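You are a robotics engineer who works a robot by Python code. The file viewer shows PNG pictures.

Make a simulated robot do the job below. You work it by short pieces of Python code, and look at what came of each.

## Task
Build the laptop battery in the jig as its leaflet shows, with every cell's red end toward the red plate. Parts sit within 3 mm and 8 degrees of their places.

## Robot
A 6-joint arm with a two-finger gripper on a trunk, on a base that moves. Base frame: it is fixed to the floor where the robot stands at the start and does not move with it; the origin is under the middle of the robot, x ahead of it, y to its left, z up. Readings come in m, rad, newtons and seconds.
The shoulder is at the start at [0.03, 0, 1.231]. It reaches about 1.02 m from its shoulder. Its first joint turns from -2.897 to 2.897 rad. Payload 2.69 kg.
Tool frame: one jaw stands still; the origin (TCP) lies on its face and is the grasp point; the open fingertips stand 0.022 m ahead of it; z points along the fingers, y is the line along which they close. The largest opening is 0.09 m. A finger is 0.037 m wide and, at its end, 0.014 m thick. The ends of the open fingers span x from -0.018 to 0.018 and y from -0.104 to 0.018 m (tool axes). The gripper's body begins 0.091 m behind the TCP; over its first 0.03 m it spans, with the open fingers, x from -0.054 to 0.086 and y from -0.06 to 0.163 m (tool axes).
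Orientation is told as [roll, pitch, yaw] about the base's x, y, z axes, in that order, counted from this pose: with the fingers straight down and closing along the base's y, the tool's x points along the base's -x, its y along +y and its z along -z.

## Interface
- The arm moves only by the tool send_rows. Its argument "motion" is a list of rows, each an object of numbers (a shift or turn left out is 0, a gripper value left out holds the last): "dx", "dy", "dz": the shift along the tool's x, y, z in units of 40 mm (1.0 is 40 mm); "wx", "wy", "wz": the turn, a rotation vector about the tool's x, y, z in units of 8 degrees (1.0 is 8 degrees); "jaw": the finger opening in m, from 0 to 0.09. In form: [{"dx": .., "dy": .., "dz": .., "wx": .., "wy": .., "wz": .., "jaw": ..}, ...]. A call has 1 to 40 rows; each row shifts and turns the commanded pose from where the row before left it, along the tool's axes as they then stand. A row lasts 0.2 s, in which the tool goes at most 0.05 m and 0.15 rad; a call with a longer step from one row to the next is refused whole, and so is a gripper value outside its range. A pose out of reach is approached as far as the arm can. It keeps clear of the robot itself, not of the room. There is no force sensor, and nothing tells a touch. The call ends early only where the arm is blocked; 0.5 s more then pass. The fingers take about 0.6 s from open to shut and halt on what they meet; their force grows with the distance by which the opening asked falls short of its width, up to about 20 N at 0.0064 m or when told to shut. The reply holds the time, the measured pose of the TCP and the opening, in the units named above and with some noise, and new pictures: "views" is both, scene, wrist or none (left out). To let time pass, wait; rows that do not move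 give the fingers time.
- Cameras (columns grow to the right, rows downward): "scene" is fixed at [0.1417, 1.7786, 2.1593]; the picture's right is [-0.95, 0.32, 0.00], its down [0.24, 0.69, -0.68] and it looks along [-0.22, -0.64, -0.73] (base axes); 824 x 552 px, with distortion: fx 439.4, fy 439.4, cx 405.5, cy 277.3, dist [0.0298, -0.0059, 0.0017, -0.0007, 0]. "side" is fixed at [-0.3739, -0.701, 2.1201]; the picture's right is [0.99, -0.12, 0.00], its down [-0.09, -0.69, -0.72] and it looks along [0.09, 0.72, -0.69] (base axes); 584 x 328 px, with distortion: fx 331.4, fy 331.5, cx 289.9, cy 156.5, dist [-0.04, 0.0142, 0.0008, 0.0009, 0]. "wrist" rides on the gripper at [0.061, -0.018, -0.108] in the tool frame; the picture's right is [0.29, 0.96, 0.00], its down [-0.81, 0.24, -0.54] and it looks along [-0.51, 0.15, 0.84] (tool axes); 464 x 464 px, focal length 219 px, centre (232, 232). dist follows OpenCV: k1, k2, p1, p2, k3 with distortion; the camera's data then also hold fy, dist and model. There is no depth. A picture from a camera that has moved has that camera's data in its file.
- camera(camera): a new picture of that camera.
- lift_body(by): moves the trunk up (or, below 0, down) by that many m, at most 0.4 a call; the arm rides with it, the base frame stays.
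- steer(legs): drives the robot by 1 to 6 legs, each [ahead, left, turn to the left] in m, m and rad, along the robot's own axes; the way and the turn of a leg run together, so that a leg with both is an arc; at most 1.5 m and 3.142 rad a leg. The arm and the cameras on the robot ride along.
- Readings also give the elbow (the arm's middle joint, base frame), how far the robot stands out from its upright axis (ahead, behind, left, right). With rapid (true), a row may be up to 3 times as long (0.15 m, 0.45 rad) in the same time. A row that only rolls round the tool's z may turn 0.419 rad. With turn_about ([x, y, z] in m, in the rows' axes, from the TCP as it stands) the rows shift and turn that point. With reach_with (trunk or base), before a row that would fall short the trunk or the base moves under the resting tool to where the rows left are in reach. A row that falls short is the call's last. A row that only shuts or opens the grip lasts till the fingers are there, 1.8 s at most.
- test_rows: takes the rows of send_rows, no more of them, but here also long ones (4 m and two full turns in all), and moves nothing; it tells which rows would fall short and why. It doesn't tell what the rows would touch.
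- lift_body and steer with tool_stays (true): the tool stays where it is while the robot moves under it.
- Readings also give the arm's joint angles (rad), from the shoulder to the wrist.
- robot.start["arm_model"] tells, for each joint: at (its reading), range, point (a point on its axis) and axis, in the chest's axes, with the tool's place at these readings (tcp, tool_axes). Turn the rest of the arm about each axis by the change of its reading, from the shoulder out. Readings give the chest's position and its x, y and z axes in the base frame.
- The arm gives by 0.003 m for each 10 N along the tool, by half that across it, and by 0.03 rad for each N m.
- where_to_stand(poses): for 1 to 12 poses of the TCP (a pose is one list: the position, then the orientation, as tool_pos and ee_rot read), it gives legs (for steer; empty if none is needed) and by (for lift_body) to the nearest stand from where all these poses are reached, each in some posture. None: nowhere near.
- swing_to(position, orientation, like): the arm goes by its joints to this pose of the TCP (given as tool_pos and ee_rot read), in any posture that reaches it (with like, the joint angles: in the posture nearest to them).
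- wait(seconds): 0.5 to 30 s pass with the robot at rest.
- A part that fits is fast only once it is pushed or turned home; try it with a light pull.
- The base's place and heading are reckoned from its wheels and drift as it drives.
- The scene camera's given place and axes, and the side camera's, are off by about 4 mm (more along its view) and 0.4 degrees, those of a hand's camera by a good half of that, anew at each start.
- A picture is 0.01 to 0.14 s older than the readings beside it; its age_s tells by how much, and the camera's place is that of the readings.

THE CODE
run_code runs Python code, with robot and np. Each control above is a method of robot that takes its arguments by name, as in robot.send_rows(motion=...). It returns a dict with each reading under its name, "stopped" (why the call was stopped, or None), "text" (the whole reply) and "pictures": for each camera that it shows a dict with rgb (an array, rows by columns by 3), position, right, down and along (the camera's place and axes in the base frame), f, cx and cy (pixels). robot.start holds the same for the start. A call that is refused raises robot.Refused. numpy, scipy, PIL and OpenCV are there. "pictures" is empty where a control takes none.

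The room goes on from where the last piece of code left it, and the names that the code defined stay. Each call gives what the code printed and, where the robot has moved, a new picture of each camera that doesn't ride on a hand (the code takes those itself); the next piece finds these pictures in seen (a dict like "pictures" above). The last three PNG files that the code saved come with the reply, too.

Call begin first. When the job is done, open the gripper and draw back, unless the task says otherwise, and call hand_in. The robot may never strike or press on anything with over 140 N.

Request:
begin()

```text
The code runs in /workdir/runs/start0.
time: 0.0
tool_pos: [0.5306, 0.0054, 1.1282]
ee_rot: [0.0, 0.001, 0.001]
width: 0.0899
joint angles: [-0.01, 0.396, 0.0, 1.909, 0.0, 0.834, 0.01]
elbow: [0.2233, 0.0029, 1.5903]
trunk travel left (down, up): [-0.3, 0.24]
robot x, y, heading: [0.0039, -0.0002, 0.004]
stands out: [0.602, 0.27, 0.27, 0.27]
chest position: [0.0037, -0.0006, 1.2312]
chest axes: [[1.0, 0.0, -0.0028], [0.0, 1.0, 0.0], [0.0028, 0.0, 1.0]]
at 0 s; pictures: scene, side
```

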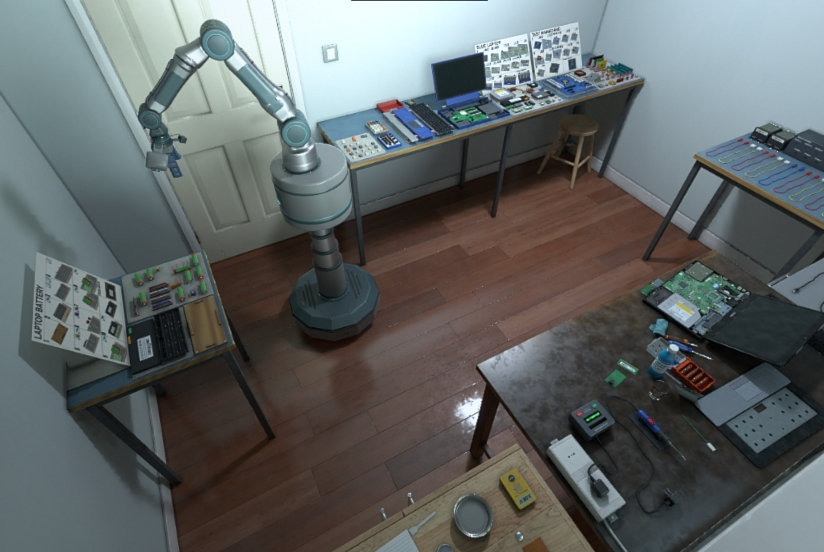

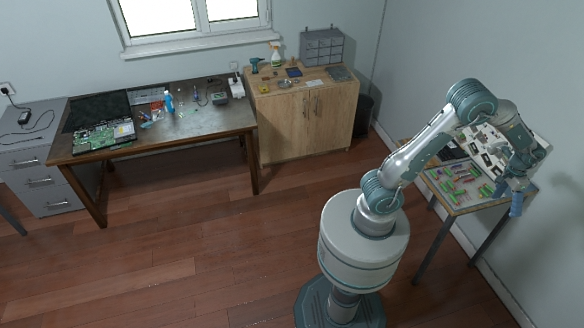

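```python
import numpy as np, cv2
from PIL import Image
s=robot.start
for k,v in s.items():
    if k not in('pictures',): print(k,v)
for k,p in s['pictures'].items():
    print(k,{a:(b if a!='rgb' else b.shape) for a,b in p.items()})
im=s['pictures']['scene']['rgb']
Image.fromarray(im[230:430,10:260]).resize((1250,1000),Image.LANCZOS).save('a.png')
r=robot.camera(camera='wrist')
p=r['pictures']['wrist']
print({a:(b if a!='rgb' else b.shape) for a,b in p.items()})
Image.fromarray(p['rgb']).resize((928,928),Image.LANCZOS).save('w.png')
```

```text
stopped None
text time: 0.0
tool_pos: [0.5306, 0.0054, 1.1282]
ee_rot: [0.0, 0.001, 0.001]
width: 0.0899
joint angles: [-0.01, 0.396, 0.0, 1.909, 0.0, 0.834, 0.01]
elbow: [0.2233, 0.0029, 1.5903]
trunk travel left (down, up): [-0.3, 0.24]
robot x, y, heading: [0.0039, -0.0002, 0.004]
stands out: [0.602, 0.27, 0.27, 0.27]
chest position: [0.0037, -0.0006, 1.2312]
chest axes: [[1.0, 0.0, -0.0028], [0.0, 1.0, 0.0], [0.0028, 0.0, 1.0]]
time 0.0
tool_pos [0.5306, 0.0054, 1.1282]
ee_rot [0.0, 0.001, 0.001]
width 0.0899
joint angles [-0.01, 0.396, 0.0, 1.909, 0.0, 0.834, 0.01]
elbow [0.2233, 0.0029, 1.5903]
trunk travel left (down, up) [-0.3, 0.24]
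robot x, y, heading [0.0039, -0.0002, 0.004]
stands out [0.602, 0.27, 0.27, 0.27]
chest position [0.0037, -0.0006, 1.2312]
chest axes [[1.0, 0.0, -0.0028], [0.0, 1.0, 0.0], [0.0028, 0.0, 1.0]]
arm_model {'at': [-0.01065, 0.39602, 0.0, 1.90869, -0.00017, 0.83497, 0.01082], 'range': [[-2.86234, 2.86234], [-1.46608, 2.05949], [0.0, 0.0], [0.03491, 2.56563], [-2.86234, 2.86234], [-2.00713, 2.00713], [-3.00197, 3.00197]], 'point': [[0.027, 0.0, -0.1724], [0.0265, 0.0, 0.0008], [0.0731, 0.0005, 0.1131], [0.2185, 0.002, 0.3602], [0.334, 0.0033, 0.3097], [0.5235, 0.0053, 0.1397], [0.5239, 0.0053, 0.0697]], 'axis': [[0.0028, 0.0, -1.0], [-0.0107, 0.9999, 0.0], [0.0, 0.0, 0.0], [-0.0107, 0.9999, 0.0], [0.7444, 0.008, -0.6677], [-0.0108, 0.9999, -0.0002], [0.0046, -0.0001, -1.0]], 'slides': [False, False, False, False, False, False, False], 'tcp': [0.5246, 0.0053, -0.0983], 'tool_axes': [[-1.0, 0.0, -0.0046], [0.0, 1.0, -0.0001], [0.0046, -0.0001, -1.0]]}
scene {'position': array([0.1417, 1.7786, 2.1593]), 'right': array([-0.9459,  0.3244,  0.    ]), 'down': array([ 0.2374,  0.6924, -0.6814]), 'along': array([-0.221 , -0.6445, -0.7319]), 'f': 439.4, 'cx': 405.5, 'cy': 277.3, 'fy': 439.4, 'dist': array([ 0.0298, -0.0059,  0.0017, -0.0007,  0.    ]), 'model': 'radial', 'age_s': 0.046, 'rgb': (552, 824, 3)}
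wrist {'position': array([ 0.471 , -0.0135,  1.2376]), 'right': array([-2.879e-01,  9.577e-01,  6.000e-04]), 'down': array([0.8093, 0.243 , 0.5348]), 'along': array([ 0.512 ,  0.1544, -0.845 ]), 'f': 219.1, 'cx': 232.0, 'cy': 232.0, 'age_s': 0.041, 'rgb': (464, 464, 3)}
side {'position': array([-0.3739, -0.701 ,  2.1201]), 'right': array([ 0.9923, -0.1238,  0.    ]), 'down': array([-0.0859, -0.688 , -0.7207]), 'along': array([ 0.0892,  0.7151, -0.6933]), 'f': 331.4, 'cx': 289.9, 'cy': 156.5, 'fy': 331.5, 'dist': array([-0.04  ,  0.0142,  0.0008,  0.0009,  0.    ]), 'model': 'radial', 'age_s': 0.046, 'rgb': (328, 584, 3)}
{'position': array([ 0.471 , -0.0135,  1.2376]), 'right': array([-2.879e-01,  9.577e-01,  6.000e-04]), 'down': array([0.8093, 0.243 , 0.5348]), 'along': array([ 0.512 ,  0.1544, -0.845 ]), 'f': 219.1, 'cx': 232.0, 'cy': 232.0, 'age_s': 0.041, 'rgb': (464, 464, 3)}
at 0 s; pictures: a.png, w.png
```

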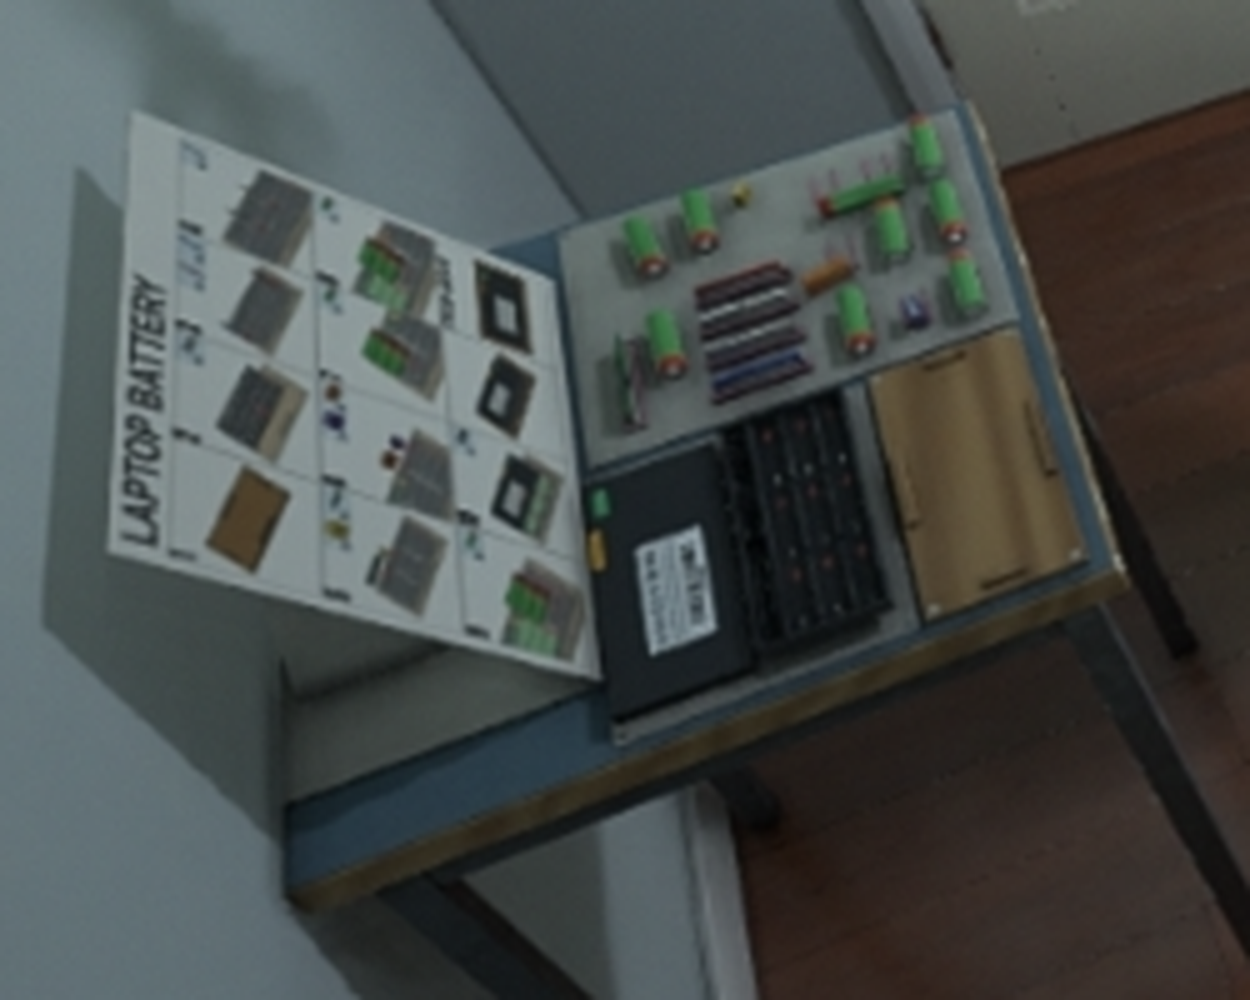

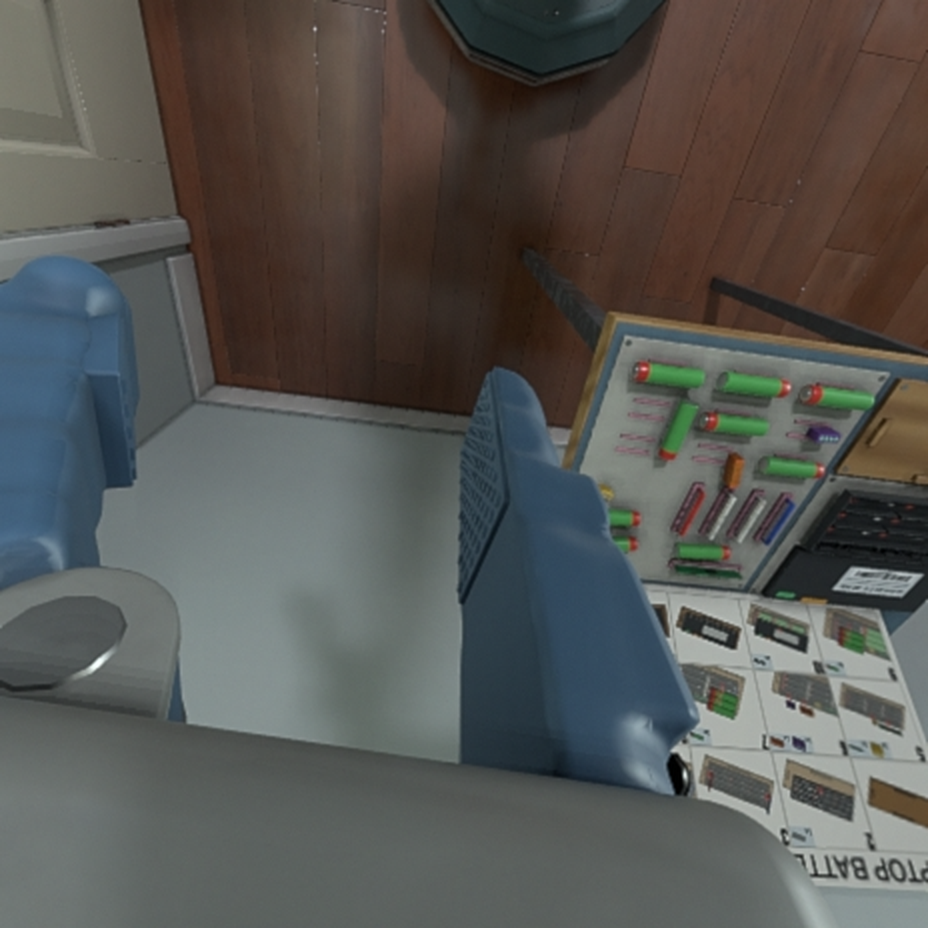

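```python
import time
from scipy.spatial.transform import Rotation as Rot
np.set_printoptions(precision=4,suppress=True,linewidth=150)
R0=np.diag([-1.,1,-1])
def rpy2R(e): return Rot.from_euler('xyz',e).as_matrix()@R0
def R2rpy(R): return Rot.from_matrix(R@R0.T).as_euler('xyz')
def ray(p,u,v):
    x=(u-p['cx'])/p['f']; y=(v-p['cy'])/p.get('fy',p['f'])
    if 'dist' in p:
        K=np.array([[p['f'],0,p['cx']],[0,p['fy'],p['cy']],[0,0,1.]])
        x,y=cv2.undistortPoints(np.array([[[u,v]]],float),K,np.array(p['dist']))[0,0]
    d=x*np.array(p['right'])+y*np.array(p['down'])+np.array(p['along'])
    return np.array(p['position']),d/np.linalg.norm(d)
def onz(p,u,v,z):
    o,d=ray(p,u,v); return o+d*(z-o[2])/d[2]
def tri(obs):
    A=np.zeros((3,3));b=np.zeros(3);rs=[]
    for p,u,v in obs:
        o,d=ray(p,u,v);M=np.eye(3)-np.outer(d,d);A+=M;b+=M@o;rs.append((o,M))
    X=np.linalg.solve(A,b)
    return X,[round(float(np.linalg.norm(M@(X-o))),4) for o,M in rs]
def proj(p,X):
    X=np.asarray(X,float)-p['position']
    x=X@p['right'];y=X@p['down'];z=X@p['along']
    x=x/z;y=y/z
    if 'dist' in p:
        k1,k2,p1,p2,k3=p['dist'];r2=x*x+y*y;k=1+k1*r2+k2*r2*r2
        x,y=x*k+2*p1*x*y+p2*(r2+2*x*x),y*k+p1*(r2+2*y*y)+2*p2*x*y
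    return np.stack([p['cx']+p['f']*x,p['cy']+p.get('fy',p['f'])*y],-1)
sc=s['pictures']['scene'];w0=p
X,e=tri([(sc,203.6,250),(w0,305,156.5)]);print(X,e)
z=X[2]
for n,(u,v) in dict(c1=(968,100),c2=(1125,580),c3=(290,885),leafbl=(600,682),leafbr=(555,280),jig1=(870,378),jig2=(1020,330),jig3=(1085,560),jig4=(925,620),tray1=(557,232)).items():
    print(n,onz(sc,10+u/5,230+v/5,z))
print(tri([(sc,10+110/5,230+555/5),(s['pictures']['side'],491,124)]))
print(r.keys())
```

```text
[0.526  0.1471 0.8129] [0.0016, 0.0016]
c1 [0.5243 0.1473 0.8129]
c2 [0.4319 0.7142 0.8129]
c3 [0.9539 0.7795 0.8129]
leafbl [0.7801 0.6816 0.8129]
leafbr [0.8437 0.2621 0.8129]
jig1 [0.6053 0.4538 0.8129]
jig2 [0.4932 0.4404 0.8129]
jig3 [0.4581 0.6866 0.8129]
jig4 [0.5683 0.7025 0.8129]
tray1 [0.8469 0.2045 0.8129]
(array([0.9734, 0.6248, 0.9694]), [0.0256, 0.0256])
dict_keys(['stopped', 'text', 'taken', 'pictures'])
at 0 s; pictures: none, as the robot has not moved
```

```python
r=robot.steer(legs=[[0.08,0.366,0],[0,0,0.157]])
print(r['text'])
r=robot.camera(camera='wrist');p=r['pictures']['wrist']
Image.fromarray(p['rgb'][::-1,::-1]).resize((928,928),Image.LANCZOS).save('w.png')
```

```text
time: 3.2
tool_pos: [0.6064, 0.4555, 1.1284]
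ee_rot: [0.001, 0.003, 0.153]
width: 0.0899
joint angles: [-0.012, 0.398, 0.0, 1.908, -0.002, 0.836, 0.012]
elbow: [0.3049, 0.4049, 1.5891]
trunk travel left (down, up): [-0.3, 0.24]
robot x, y, heading: [0.0816, 0.3667, 0.156]
stands out: [0.603, 0.27, 0.27, 0.27]
chest position: [0.0862, 0.3694, 1.2313]
chest axes: [[0.9881, 0.1537, -0.0028], [-0.1537, 0.9881, 0.0001], [0.0028, 0.0003, 1.0]]
at 3 s; pictures: scene, side, w.png
```

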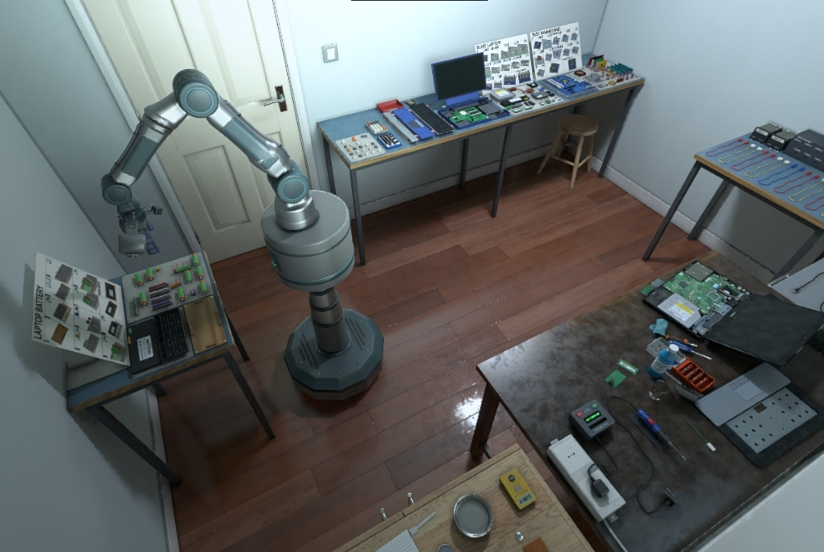

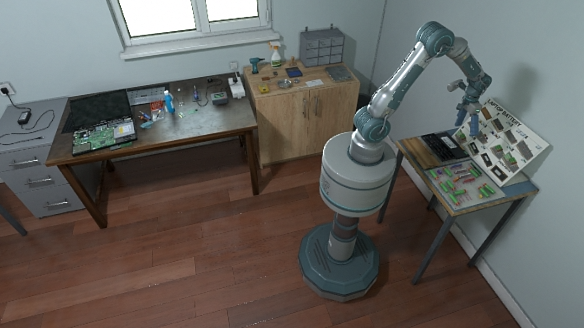

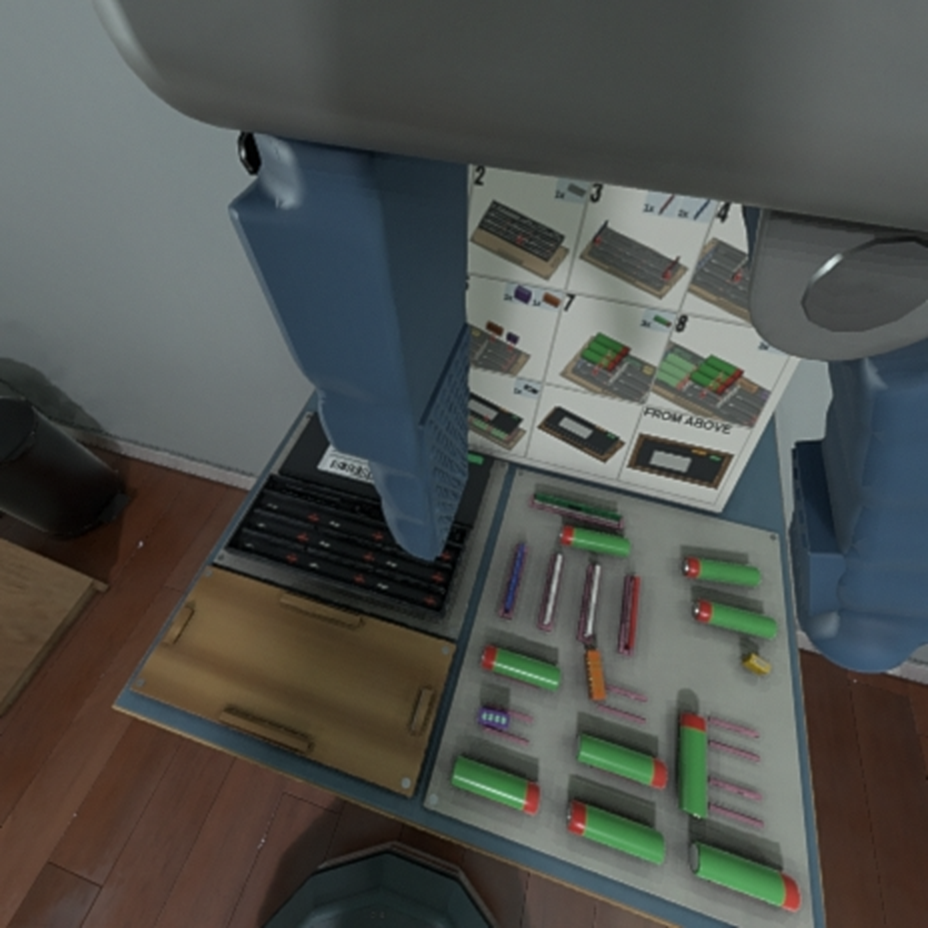

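```python
YAW=0.157
RT=Rot.from_euler('z',YAW).as_matrix(); OT=np.array([0.526,0.147,0.0])
def W(t): return OT+np.asarray(t,float)@RT.T
def T(w): return (np.asarray(w,float)-OT)@RT
def RW(yaw=0,pitch=0,roll=0):  # degrees, in table frame
    return RT@rpy2R(np.radians([roll,pitch,yaw]))
last=robot.wait(seconds=0.5)
def pose(r=None):
    r=r or last
    return np.array(r['tool_pos']),rpy2R(r['ee_rot'])
def rows_to(p0,Ra,p1,Rb,step=0.04,astep=0.13,jaw=None):
    rv=Rot.from_matrix(Ra.T@Rb).as_rotvec()
    n=max(1,int(np.ceil(max(np.linalg.norm(p1-p0)/step,np.linalg.norm(rv)/astep))))
    rows=[];Rc=Ra.copy()
    for i in range(n):
        d=Rc.T@(p1-p0)/n/0.04;w=rv/n/np.radians(8)
        row=dict(dx=float(d[0]),dy=float(d[1]),dz=float(d[2]),wx=float(w[0]),wy=float(w[1]),wz=float(w[2]))
        if jaw is not None: row['jaw']=float(jaw)
        rows.append(row);Rc=Rc@Rot.from_rotvec(rv/n).as_matrix()
    return rows
def send(rows,**k):
    global last
    for i in range(0,len(rows),40):
        last=robot.send_rows(motion=rows[i:i+40],**k)
        if last['stopped']: print('STOPPED',last['stopped']);break
    return last
def st():
    p,R=pose();print('T',T(p),'rpy',np.degrees(R2rpy(RT.T@R)).round(2),'w',last['width'],'q',last['joint angles'])
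def move(t,R=None,step=0.04,astep=0.13,jaw=None):
    p0,Ra=pose()
    return send(rows_to(p0,Ra,W(t),Ra if R is None else R,step,astep,jaw))
pics={}
def snap(name=None,save=True,scale=2):
    p=robot.camera(camera='wrist')['pictures']['wrist']
    p['tool']=pose();p['width']=last['width']
    if name:
        pics[name]=p
        if save: Image.fromarray(p['rgb'][::-1,::-1]).resize((464*scale,464*scale),Image.LANCZOS).save(name+'.png')
    return p
st()
snap('v0',save=False)
move([0.10,0.30,1.13],RW(0,-25));st();snap('v1')
move([0.10,0.13,1.13],RW(0,-25));st();snap('v2')
print(last['text'])
```

```text
T [0.1276 0.292  1.1284] rpy [ 0.06  0.17 -0.23] w 0.0899 q [-0.012, 0.398, 0.0, 1.908, 0.0, 0.836, 0.012]
T [0.0992 0.3007 1.1311] rpy [  0.06 -24.98  -0.11] w 0.0899 q [-0.037, 0.18, 0.0, 2.313, -0.072, 0.213, 0.103]
T [0.0994 0.1282 1.1299] rpy [ -0.29 -25.15   0.29] w 0.0899 q [0.4, 0.246, 0.0, 2.224, 0.571, 0.309, -0.92]
time: 7.8
tool_pos: [0.6041, 0.2892, 1.1299]
ee_rot: [-0.005, -0.439, 0.162]
width: 0.0899
joint angles: [0.4, 0.246, 0.0, 2.224, 0.571, 0.309, -0.92]
elbow: [0.2456, 0.339, 1.6158]
joints allow a turn about the tool's z of: [3.84, -2.094]
trunk travel left (down, up): [-0.3, 0.24]
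robot x, y, heading: [0.0816, 0.3666, 0.156]
stands out: [0.527, 0.27, 0.27, 0.27]
chest position: [0.0849, 0.3674, 1.2307]
chest axes: [[0.9882, 0.1531, -0.0022], [-0.1531, 0.9882, 0.0007], [0.0023, -0.0003, 1.0]]
at 8 s; pictures: scene, side, v1.png, v2.png
```

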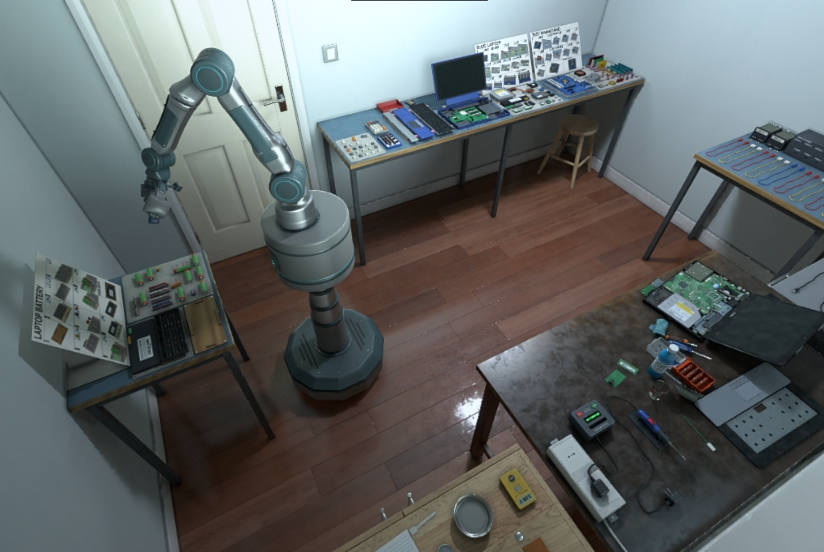

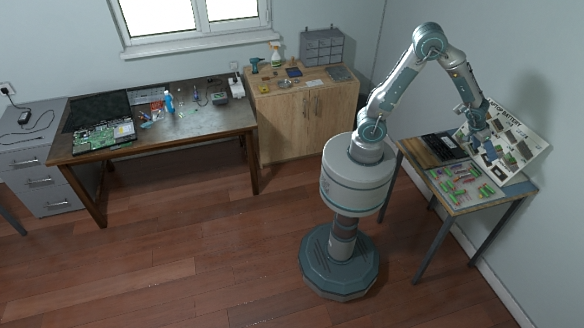

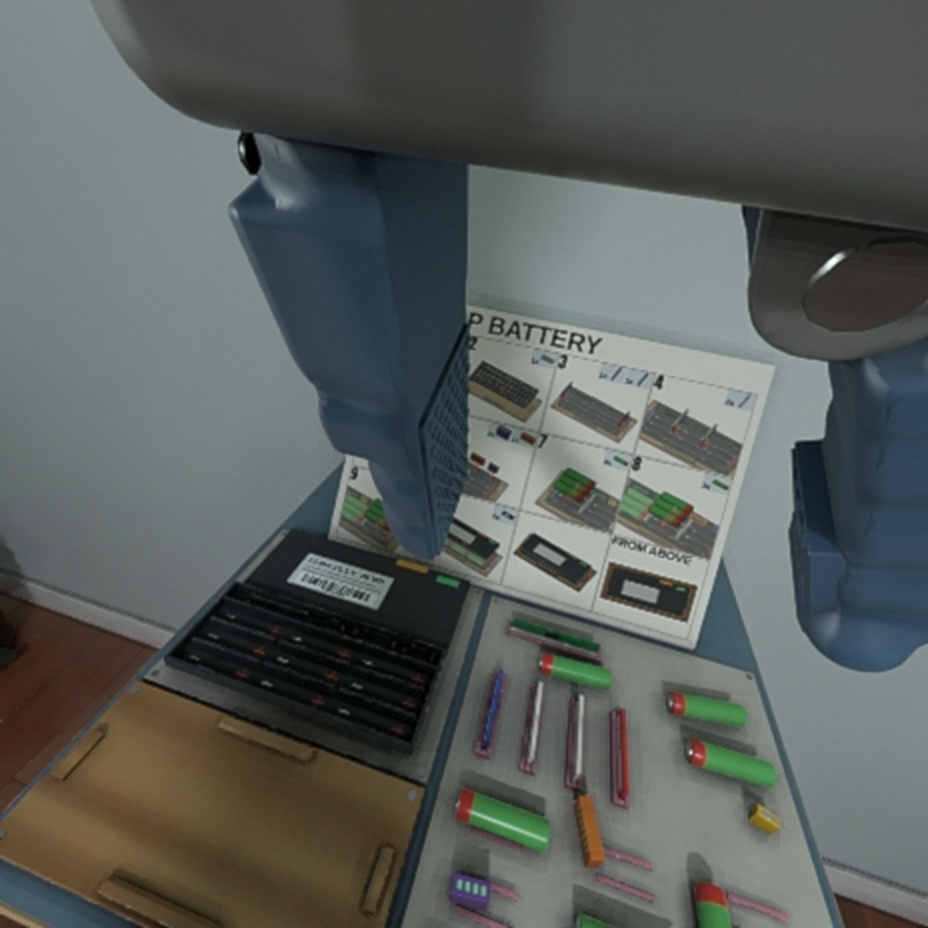

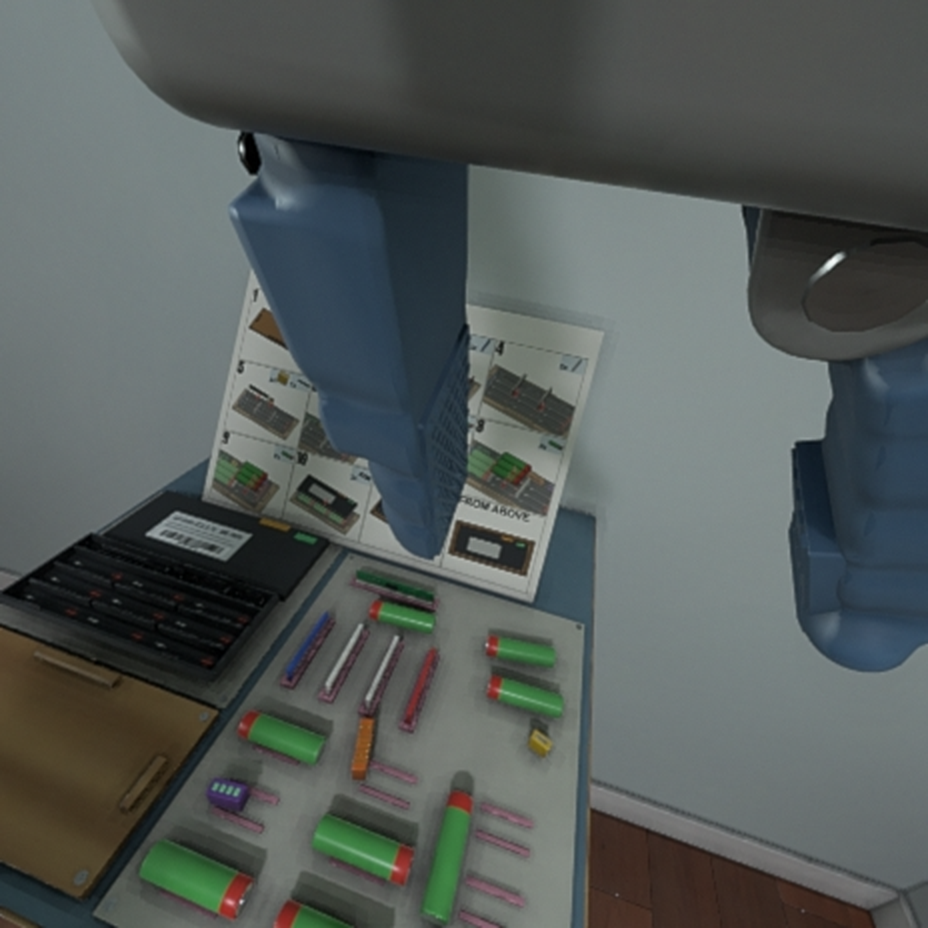

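```python
def F(n,U,V): return (pics[n],464-U/2,464-V/2)
def triT(*o):
    X,e=tri([F(*a) for a in o]);return T(X),e
Ltr=triT(('v1',775,366),('v2',606,331));Lbr=triT(('v1',696,648),('v2',534,602),('v0',720,512));Lbl=triT(('v1',329,540),('v2',203,498))
print(Ltr,Lbr,Lbl)
print('tray screw',triT(('v1',749,677),('v2',579,626),('v0',773,537)))
print('jig screw',triT(('v1',411,796),('v2',205,717),('v0',446,651)))
print('jig screw2',triT(('v2',82,877),('v0',406,783)))
print('lid green',triT(('v1',448,581),('v2',306,538)))
```

```text
(array([0.4945, 0.0727, 1.0828]), [0.0013, 0.0013]) (array([0.3398, 0.074 , 0.8237]), [0.0004, 0.0005, 0.0004]) (array([0.3406, 0.4945, 0.8271]), [0.0031, 0.0031])
tray screw (array([0.3261, 0.0234, 0.8222]), [0.0017, 0.0013, 0.0007])
jig screw (array([0.1289, 0.3088, 0.8249]), [0.002, 0.0014, 0.0014])
jig screw2 (array([0.0318, 0.3075, 0.8288]), [0.0002, 0.0002])
lid green (array([0.3263, 0.3425, 0.8308]), [0.0011, 0.0011])
at 8 s; pictures: none, as the robot has not moved
```

```python
am=robot.start['arm_model']
def fk(q,chest=None):
    R=np.eye(3);t=np.zeros(3)
    for i in range(7):
        ax=np.array(am['axis'][i]);
        if not ax.any(): continue
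        Ri=Rot.from_rotvec(ax/np.linalg.norm(ax)*(q[i]-am['at'][i])).as_matrix();pt=np.array(am['point'][i])
        t=t+R@(pt-Ri@pt);R=R@Ri
    p=R@np.array(am['tcp'])+t;Rt=R@np.array(am['tool_axes']).T
    cp,cR=chest or (np.array(last['chest position']),np.array(last['chest axes']).T)
    return cp+cR@p,cR@Rt
from scipy.optimize import least_squares
def ik(t,R,q0=None,dz=0):
    q0=np.array(last['joint angles'] if q0 is None else q0,float);idx=[0,1,3,4,5,6]
    ch=(np.array(last['chest position'])+[0,0,dz],np.array(last['chest axes']).T)
    def f(x):
        q=np.zeros(7);q[idx]=x;p,Rq=fk(q,ch)
        return np.r_[p-W(t),0.2*Rot.from_matrix(Rq.T@R).as_rotvec()]
    o=least_squares(f,q0[idx]);q=np.zeros(7);q[idx]=o.x
    return q.round(2),round(float(np.linalg.norm(o.fun)),4)
print(fk(last['joint angles'])[0],last['tool_pos'])
L0=np.array([0.340,0.494,0.825]);Lu=np.array([0,-1.,0]);Lv=np.array([0.1547,0,0.258]);Lv/=np.linalg.norm(Lv);Ln=np.array([-Lv[2],0,Lv[0]])
CAM=np.array([0.061,-0.018,-0.108])
for dz in(0,-0.15,-0.28):
  for pit in(-40,-55):
    for (u,v) in[(0.05,0.05),(0.37,0.22)]:
        t=L0+u*Lu+v*Lv+Ln*0.05
        print(dz,pit,u,v,ik(t,RW(0,pit),dz=dz,q0=[0,.5,0,1.8,0,.5,0]))
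for dz in(0,-0.15,-0.28):
    for t in([0.05,0.05,0.83],[0.3,0.05,0.83],[0.08,0.43,0.84],[0.28,0.43,0.84]):
        print(dz,t,ik(t,RW(),dz=dz,q0=[0,.5,0,1.8,0,.5,0]))
```

```text
[0.6002 0.2889 1.1315] [0.6041, 0.2892, 1.1299]
0 -40 0.05 0.05 (array([-0.28,  1.05,  0.  ,  1.65,  0.65, -0.3 , -0.42]), 0.0)
0 -40 0.37 0.22 (array([ 0.25,  0.93,  0.  ,  1.38,  0.81,  0.22, -0.99]), 0.0)
0 -55 0.05 0.05 (array([-0.31,  1.11,  0.  ,  1.74,  0.4 , -0.68, -0.14]), 0.0)
0 -55 0.37 0.22 (array([ 0.27,  0.93,  0.  ,  1.54, -0.7 , -0.35,  0.51]), 0.0)
-0.15 -40 0.05 0.05 (array([-0.28,  0.76,  0.  ,  1.73,  1.44, -0.18, -1.22]), 0.0)
-0.15 -40 0.37 0.22 (array([ 0.25,  0.73,  0.  ,  1.31,  0.38,  0.45, -0.54]), 0.0)
-0.15 -55 0.05 0.05 (array([-0.31,  0.78,  0.  ,  1.86,  0.53, -0.5 , -0.3 ]), 0.0)
-0.15 -55 0.37 0.22 (array([ 0.27,  0.69,  0.  ,  1.52, -1.5 , -0.22,  1.34]), 0.0)
-0.28 -40 0.05 0.05 (array([-0.28,  0.56,  0.  ,  1.68, -0.67,  0.29,  0.87]), 0.0)
-0.28 -40 0.37 0.22 (array([ 0.25,  0.65,  0.  ,  1.1 ,  0.24,  0.72, -0.38]), 0.0)
-0.28 -55 0.05 0.05 (array([-0.31,  0.54,  0.  ,  1.85,  0.93, -0.31, -0.72]), 0.0)
-0.28 -55 0.37 0.22 (array([ 0.27,  0.56,  0.  ,  1.38,  0.71,  0.34, -0.84]), 0.0)
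0 [0.05, 0.05, 0.83] (array([ 0.51,  0.99,  0.  ,  1.92, -0.  ,  0.24, -0.5 ]), 0.0)
0 [0.3, 0.05, 0.83] (array([ 0.33,  1.35,  0.  ,  0.92, -0.  ,  0.86, -0.34]), 0.0)
0 [0.08, 0.43, 0.84] (array([-0.31,  0.95,  0.  ,  1.96, -0.  ,  0.23,  0.31]), 0.0)
0 [0.28, 0.43, 0.84] (array([-0.22,  1.22,  0.  ,  1.21, -0.  ,  0.72,  0.22]), 0.0)
-0.15 [0.05, 0.05, 0.83] (array([ 0.5 ,  0.65,  0.  ,  2.01, -0.  ,  0.49, -0.51]), 0.0)
-0.15 [0.3, 0.05, 0.83] (array([ 0.33,  1.09,  0.  ,  1.05, -0.  ,  1.01, -0.34]), 0.0)
-0.15 [0.08, 0.43, 0.84] (array([-0.31,  0.62,  0.  ,  2.04, -0.  ,  0.49,  0.31]), 0.0)
-0.15 [0.28, 0.43, 0.84] (array([-0.22,  0.96,  0.  ,  1.29, -0.  ,  0.89,  0.22]), 0.0)
-0.28 [0.05, 0.05, 0.83] (array([ 0.5 ,  0.41,  0.  ,  1.96, -0.  ,  0.77, -0.51]), 0.0)
-0.28 [0.3, 0.05, 0.83] (array([ 0.33,  0.94,  0.  ,  0.99, -0.  ,  1.22, -0.34]), 0.0)
-0.28 [0.08, 0.43, 0.84] (array([-0.31,  0.37,  0.  ,  1.98, -0.  ,  0.78,  0.31]), 0.0)
-0.28 [0.28, 0.43, 0.84] (array([-0.22,  0.79,  0.  ,  1.23, -0.  ,  1.11,  0.22]), 0.0)
at 8 s; pictures: none, as the robot has not moved
```

```python
last=robot.lift_body(by=-0.27,tool_stays=True);print(last['stopped']);st();print(last['trunk travel left (down, up)'])
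def rectify(p,O,eu,ev,u0,u1,v0,v1,res,interp=cv2.INTER_CUBIC):
    us=np.arange(u0,u1,res)+res/2;vs=np.arange(v1,v0,-res)-res/2
    UU,VV=np.meshgrid(us,vs)
    X=W(O+UU[...,None]*eu+VV[...,None]*ev)
    m=proj(p,X).astype(np.float32)-0.5
    return cv2.remap(p['rgb'],m[...,0],m[...,1],interp)
def leafpose(u,v,pit=-35,gap=0.035,offy=-0.045,offx=0.012):
    R=RW(0,pit);Rt=RT.T@R
    # fingertips gap off the sheet, aim through the point between the fingers
    tip=np.array([offx,offy,0.022]);d=Rt@(tip-CAM);d/=np.linalg.norm(d)
    P=L0+u*Lu+v*Lv
    tipT=P-d*gap/abs(d@Ln)
    return tipT-Rt@tip,R
t,R=leafpose(0.26,0.225,gap=0.05);print(t)
move(t,R);st();p=snap('l3')
Image.fromarray(rectify(p,L0,Lu,Lv,0.16,0.42,0.12,0.30,0.0002)).save('r.png')
```

```text
None
T [0.0997 0.128  1.1302] rpy [ -0.29 -25.21   0.17] w 0.0899 q [0.4, -0.031, 0.0, 1.768, 0.195, 1.004, -0.476]
[-0.03, 0.51]
[0.4116 0.2887 1.0711]
T [0.4125 0.293  1.0692] rpy [  0.23 -34.66  -0.11] w 0.0899 q [-0.01, 0.623, 0.0, 1.054, -0.002, 0.857, 0.007]
at 15 s; pictures: scene, side, l3.png, r.png
```

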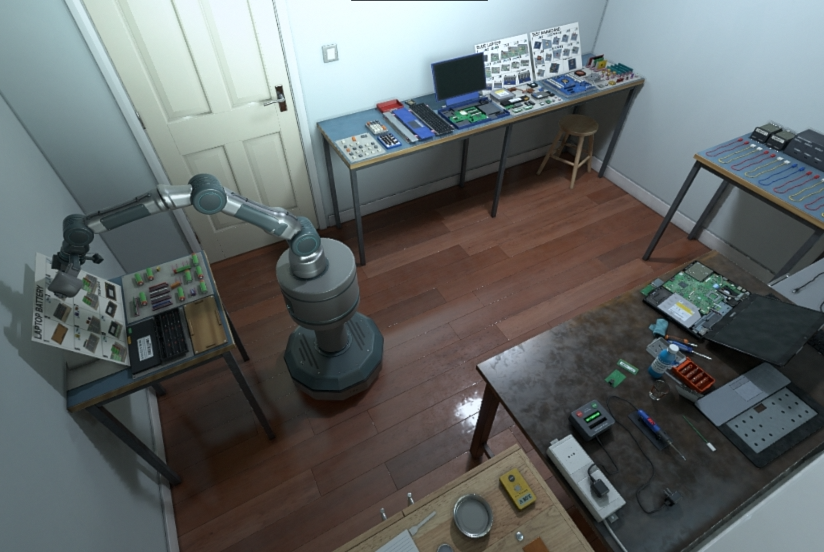

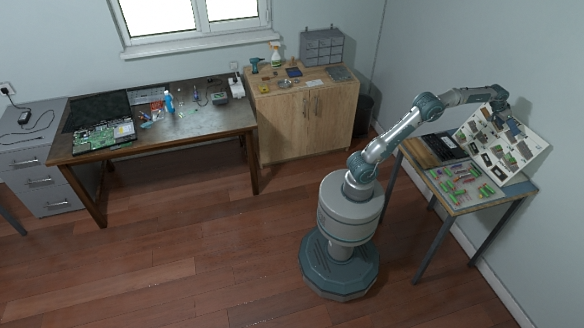

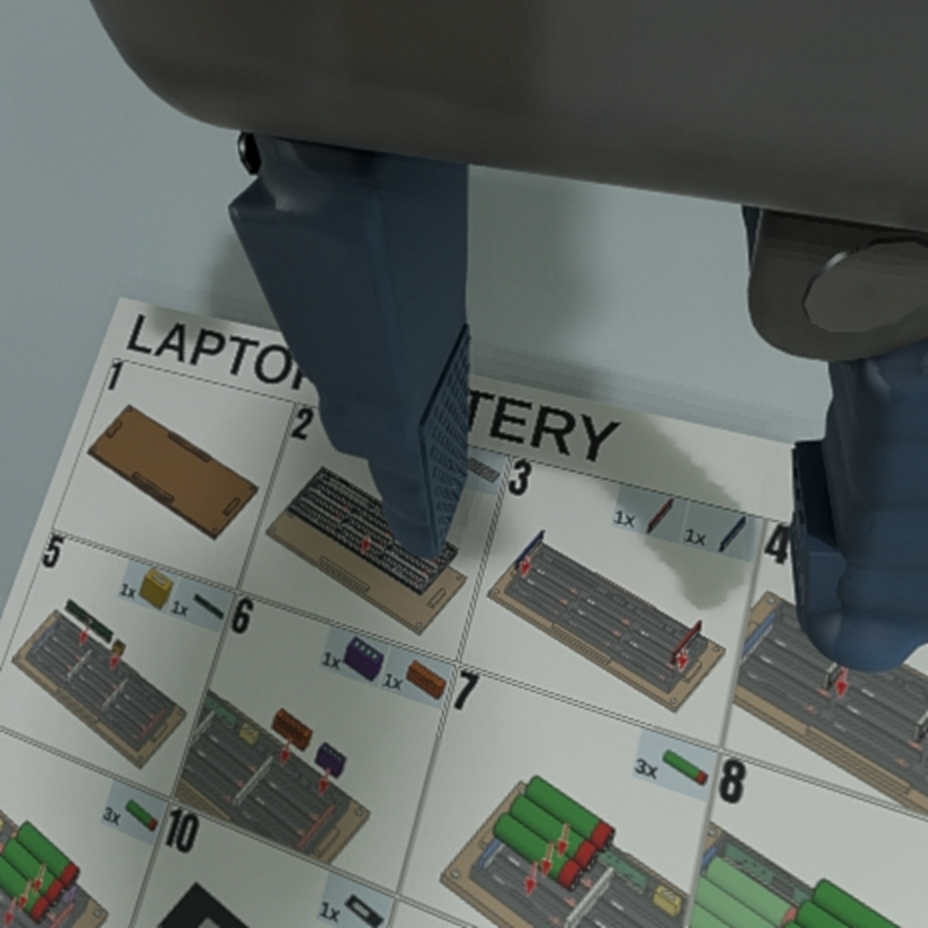

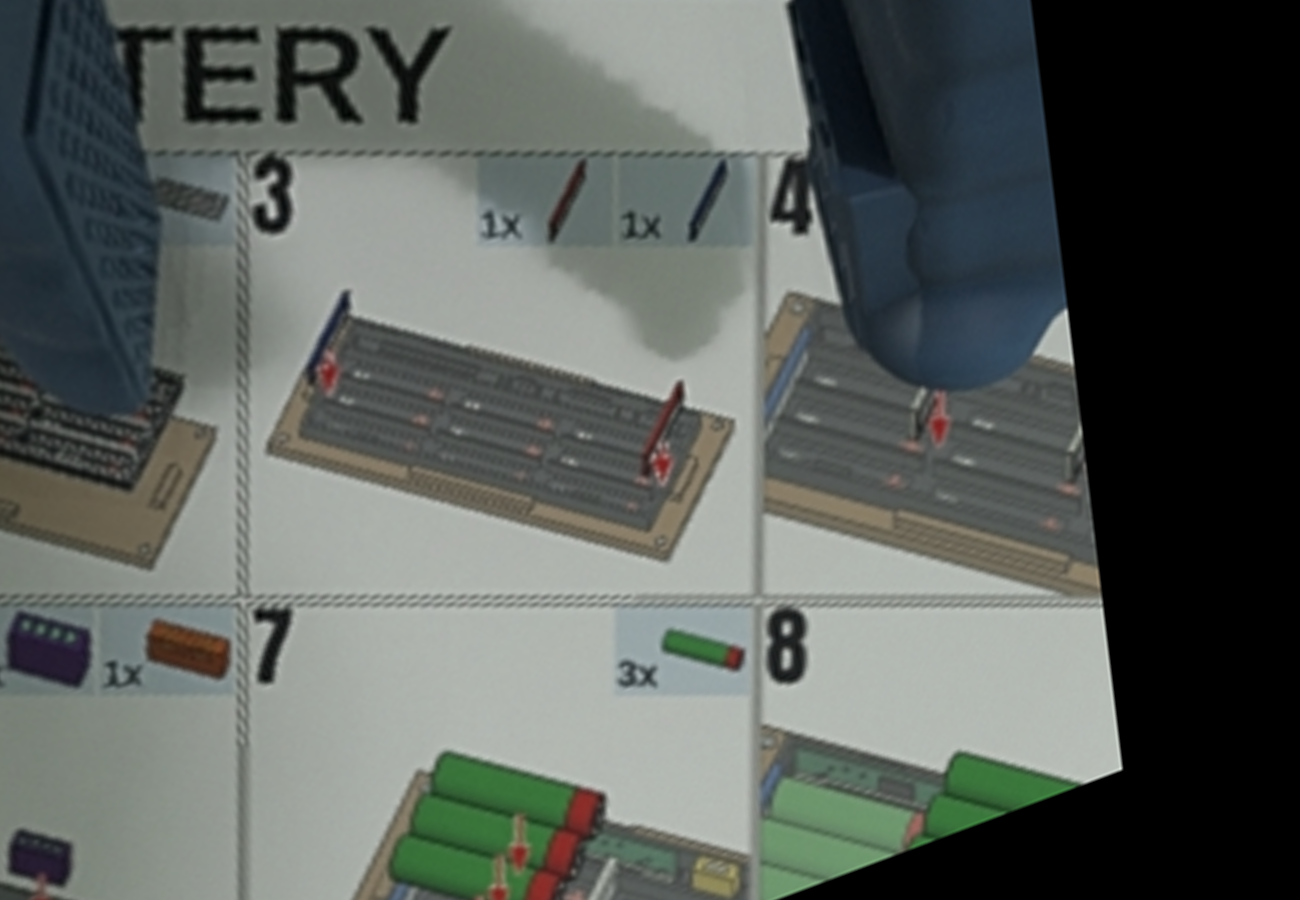

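```python
ucs=[0.054,0.157,0.260,0.363];vcs=[0.225,0.135,0.045]
order=[(0,3),(0,2),(0,1),(0,0),(1,0),(1,1),(1,2),(1,3),(2,3),(2,2),(2,1),(2,0)]
pan={}
for i,j in order:
    t,R=leafpose(ucs[j],vcs[i],pit=-38,gap=0.035,offy=-0.03,offx=0.055)
    move(t,R);
    if last['stopped']: break
    n=i*4+j+1
    p=snap('P%d'%n,save=False)
    pan[n]=rectify(p,L0,Lu,Lv,ucs[j]-0.056,ucs[j]+0.056,vcs[i]-0.048,vcs[i]+0.048,0.00016)
    print(n,t,T(pose()[0])-t,last['joint angles'])
for k in range(3):
    ims=[pan[k*4+j+1][:598,:698] for j in range(4)]
    Image.fromarray(np.vstack([np.hstack(ims[:2]),np.hstack(ims[2:])])).save('row%d.png'%k)
```

```text
4 [0.4615 0.1644 1.0972] [-0.0024 -0.0028  0.0001] [0.18, 0.826, 0.0, 0.639, 0.134, 1.019, -0.213]
3 [0.4615 0.2674 1.0972] [0.001 0.002 0.001] [0.023, 0.782, 0.0, 0.719, 0.021, 0.972, -0.03]
2 [0.4615 0.3704 1.0972] [0.0003 0.0016 0.0004] [-0.126, 0.806, 0.0, 0.672, -0.098, 1.005, 0.148]
1 [0.4615 0.4734 1.0972] [-0.0004 -0.0018  0.0002] [-0.264, 0.925, 0.0, 0.443, -0.169, 1.126, 0.276]
5 [0.4152 0.4734 1.02  ] [ 0.0023 -0.0007 -0.0005] [-0.284, 0.693, 0.0, 1.087, -0.267, 0.73, 0.426]
6 [0.4152 0.3704 1.02  ] [-0.0008 -0.0002 -0.0006] [-0.131, 0.621, 0.0, 1.211, -0.136, 0.646, 0.209]
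7 [0.4152 0.2674 1.02  ] [-0.0018 -0.0009 -0.0008] [0.031, 0.613, 0.0, 1.229, 0.044, 0.637, -0.056]
8 [0.4152 0.1644 1.02  ] [ 0.0003  0.0005 -0.0002] [0.187, 0.651, 0.0, 1.159, 0.187, 0.681, -0.298]
12 [0.3689 0.1644 0.9428] [0.     0.0013 0.0009] [0.199, 0.583, 0.0, 1.489, 0.304, 0.426, -0.44]
11 [0.3689 0.2674 0.9428] [ 0.0009 -0.0004 -0.0018] [0.03, 0.56, 0.0, 1.534, 0.045, 0.38, -0.07]
10 [0.3689 0.3704 0.9428] [0.0004 0.0009 0.0015] [-0.143, 0.571, 0.0, 1.51, -0.22, 0.41, 0.314]
9 [0.3689 0.4734 0.9428] [-0.0013 -0.0003  0.    ] [-0.305, 0.621, 0.0, 1.422, -0.398, 0.487, 0.6]
at 32 s; pictures: scene, side, row0.png, row1.png, row2.png
```

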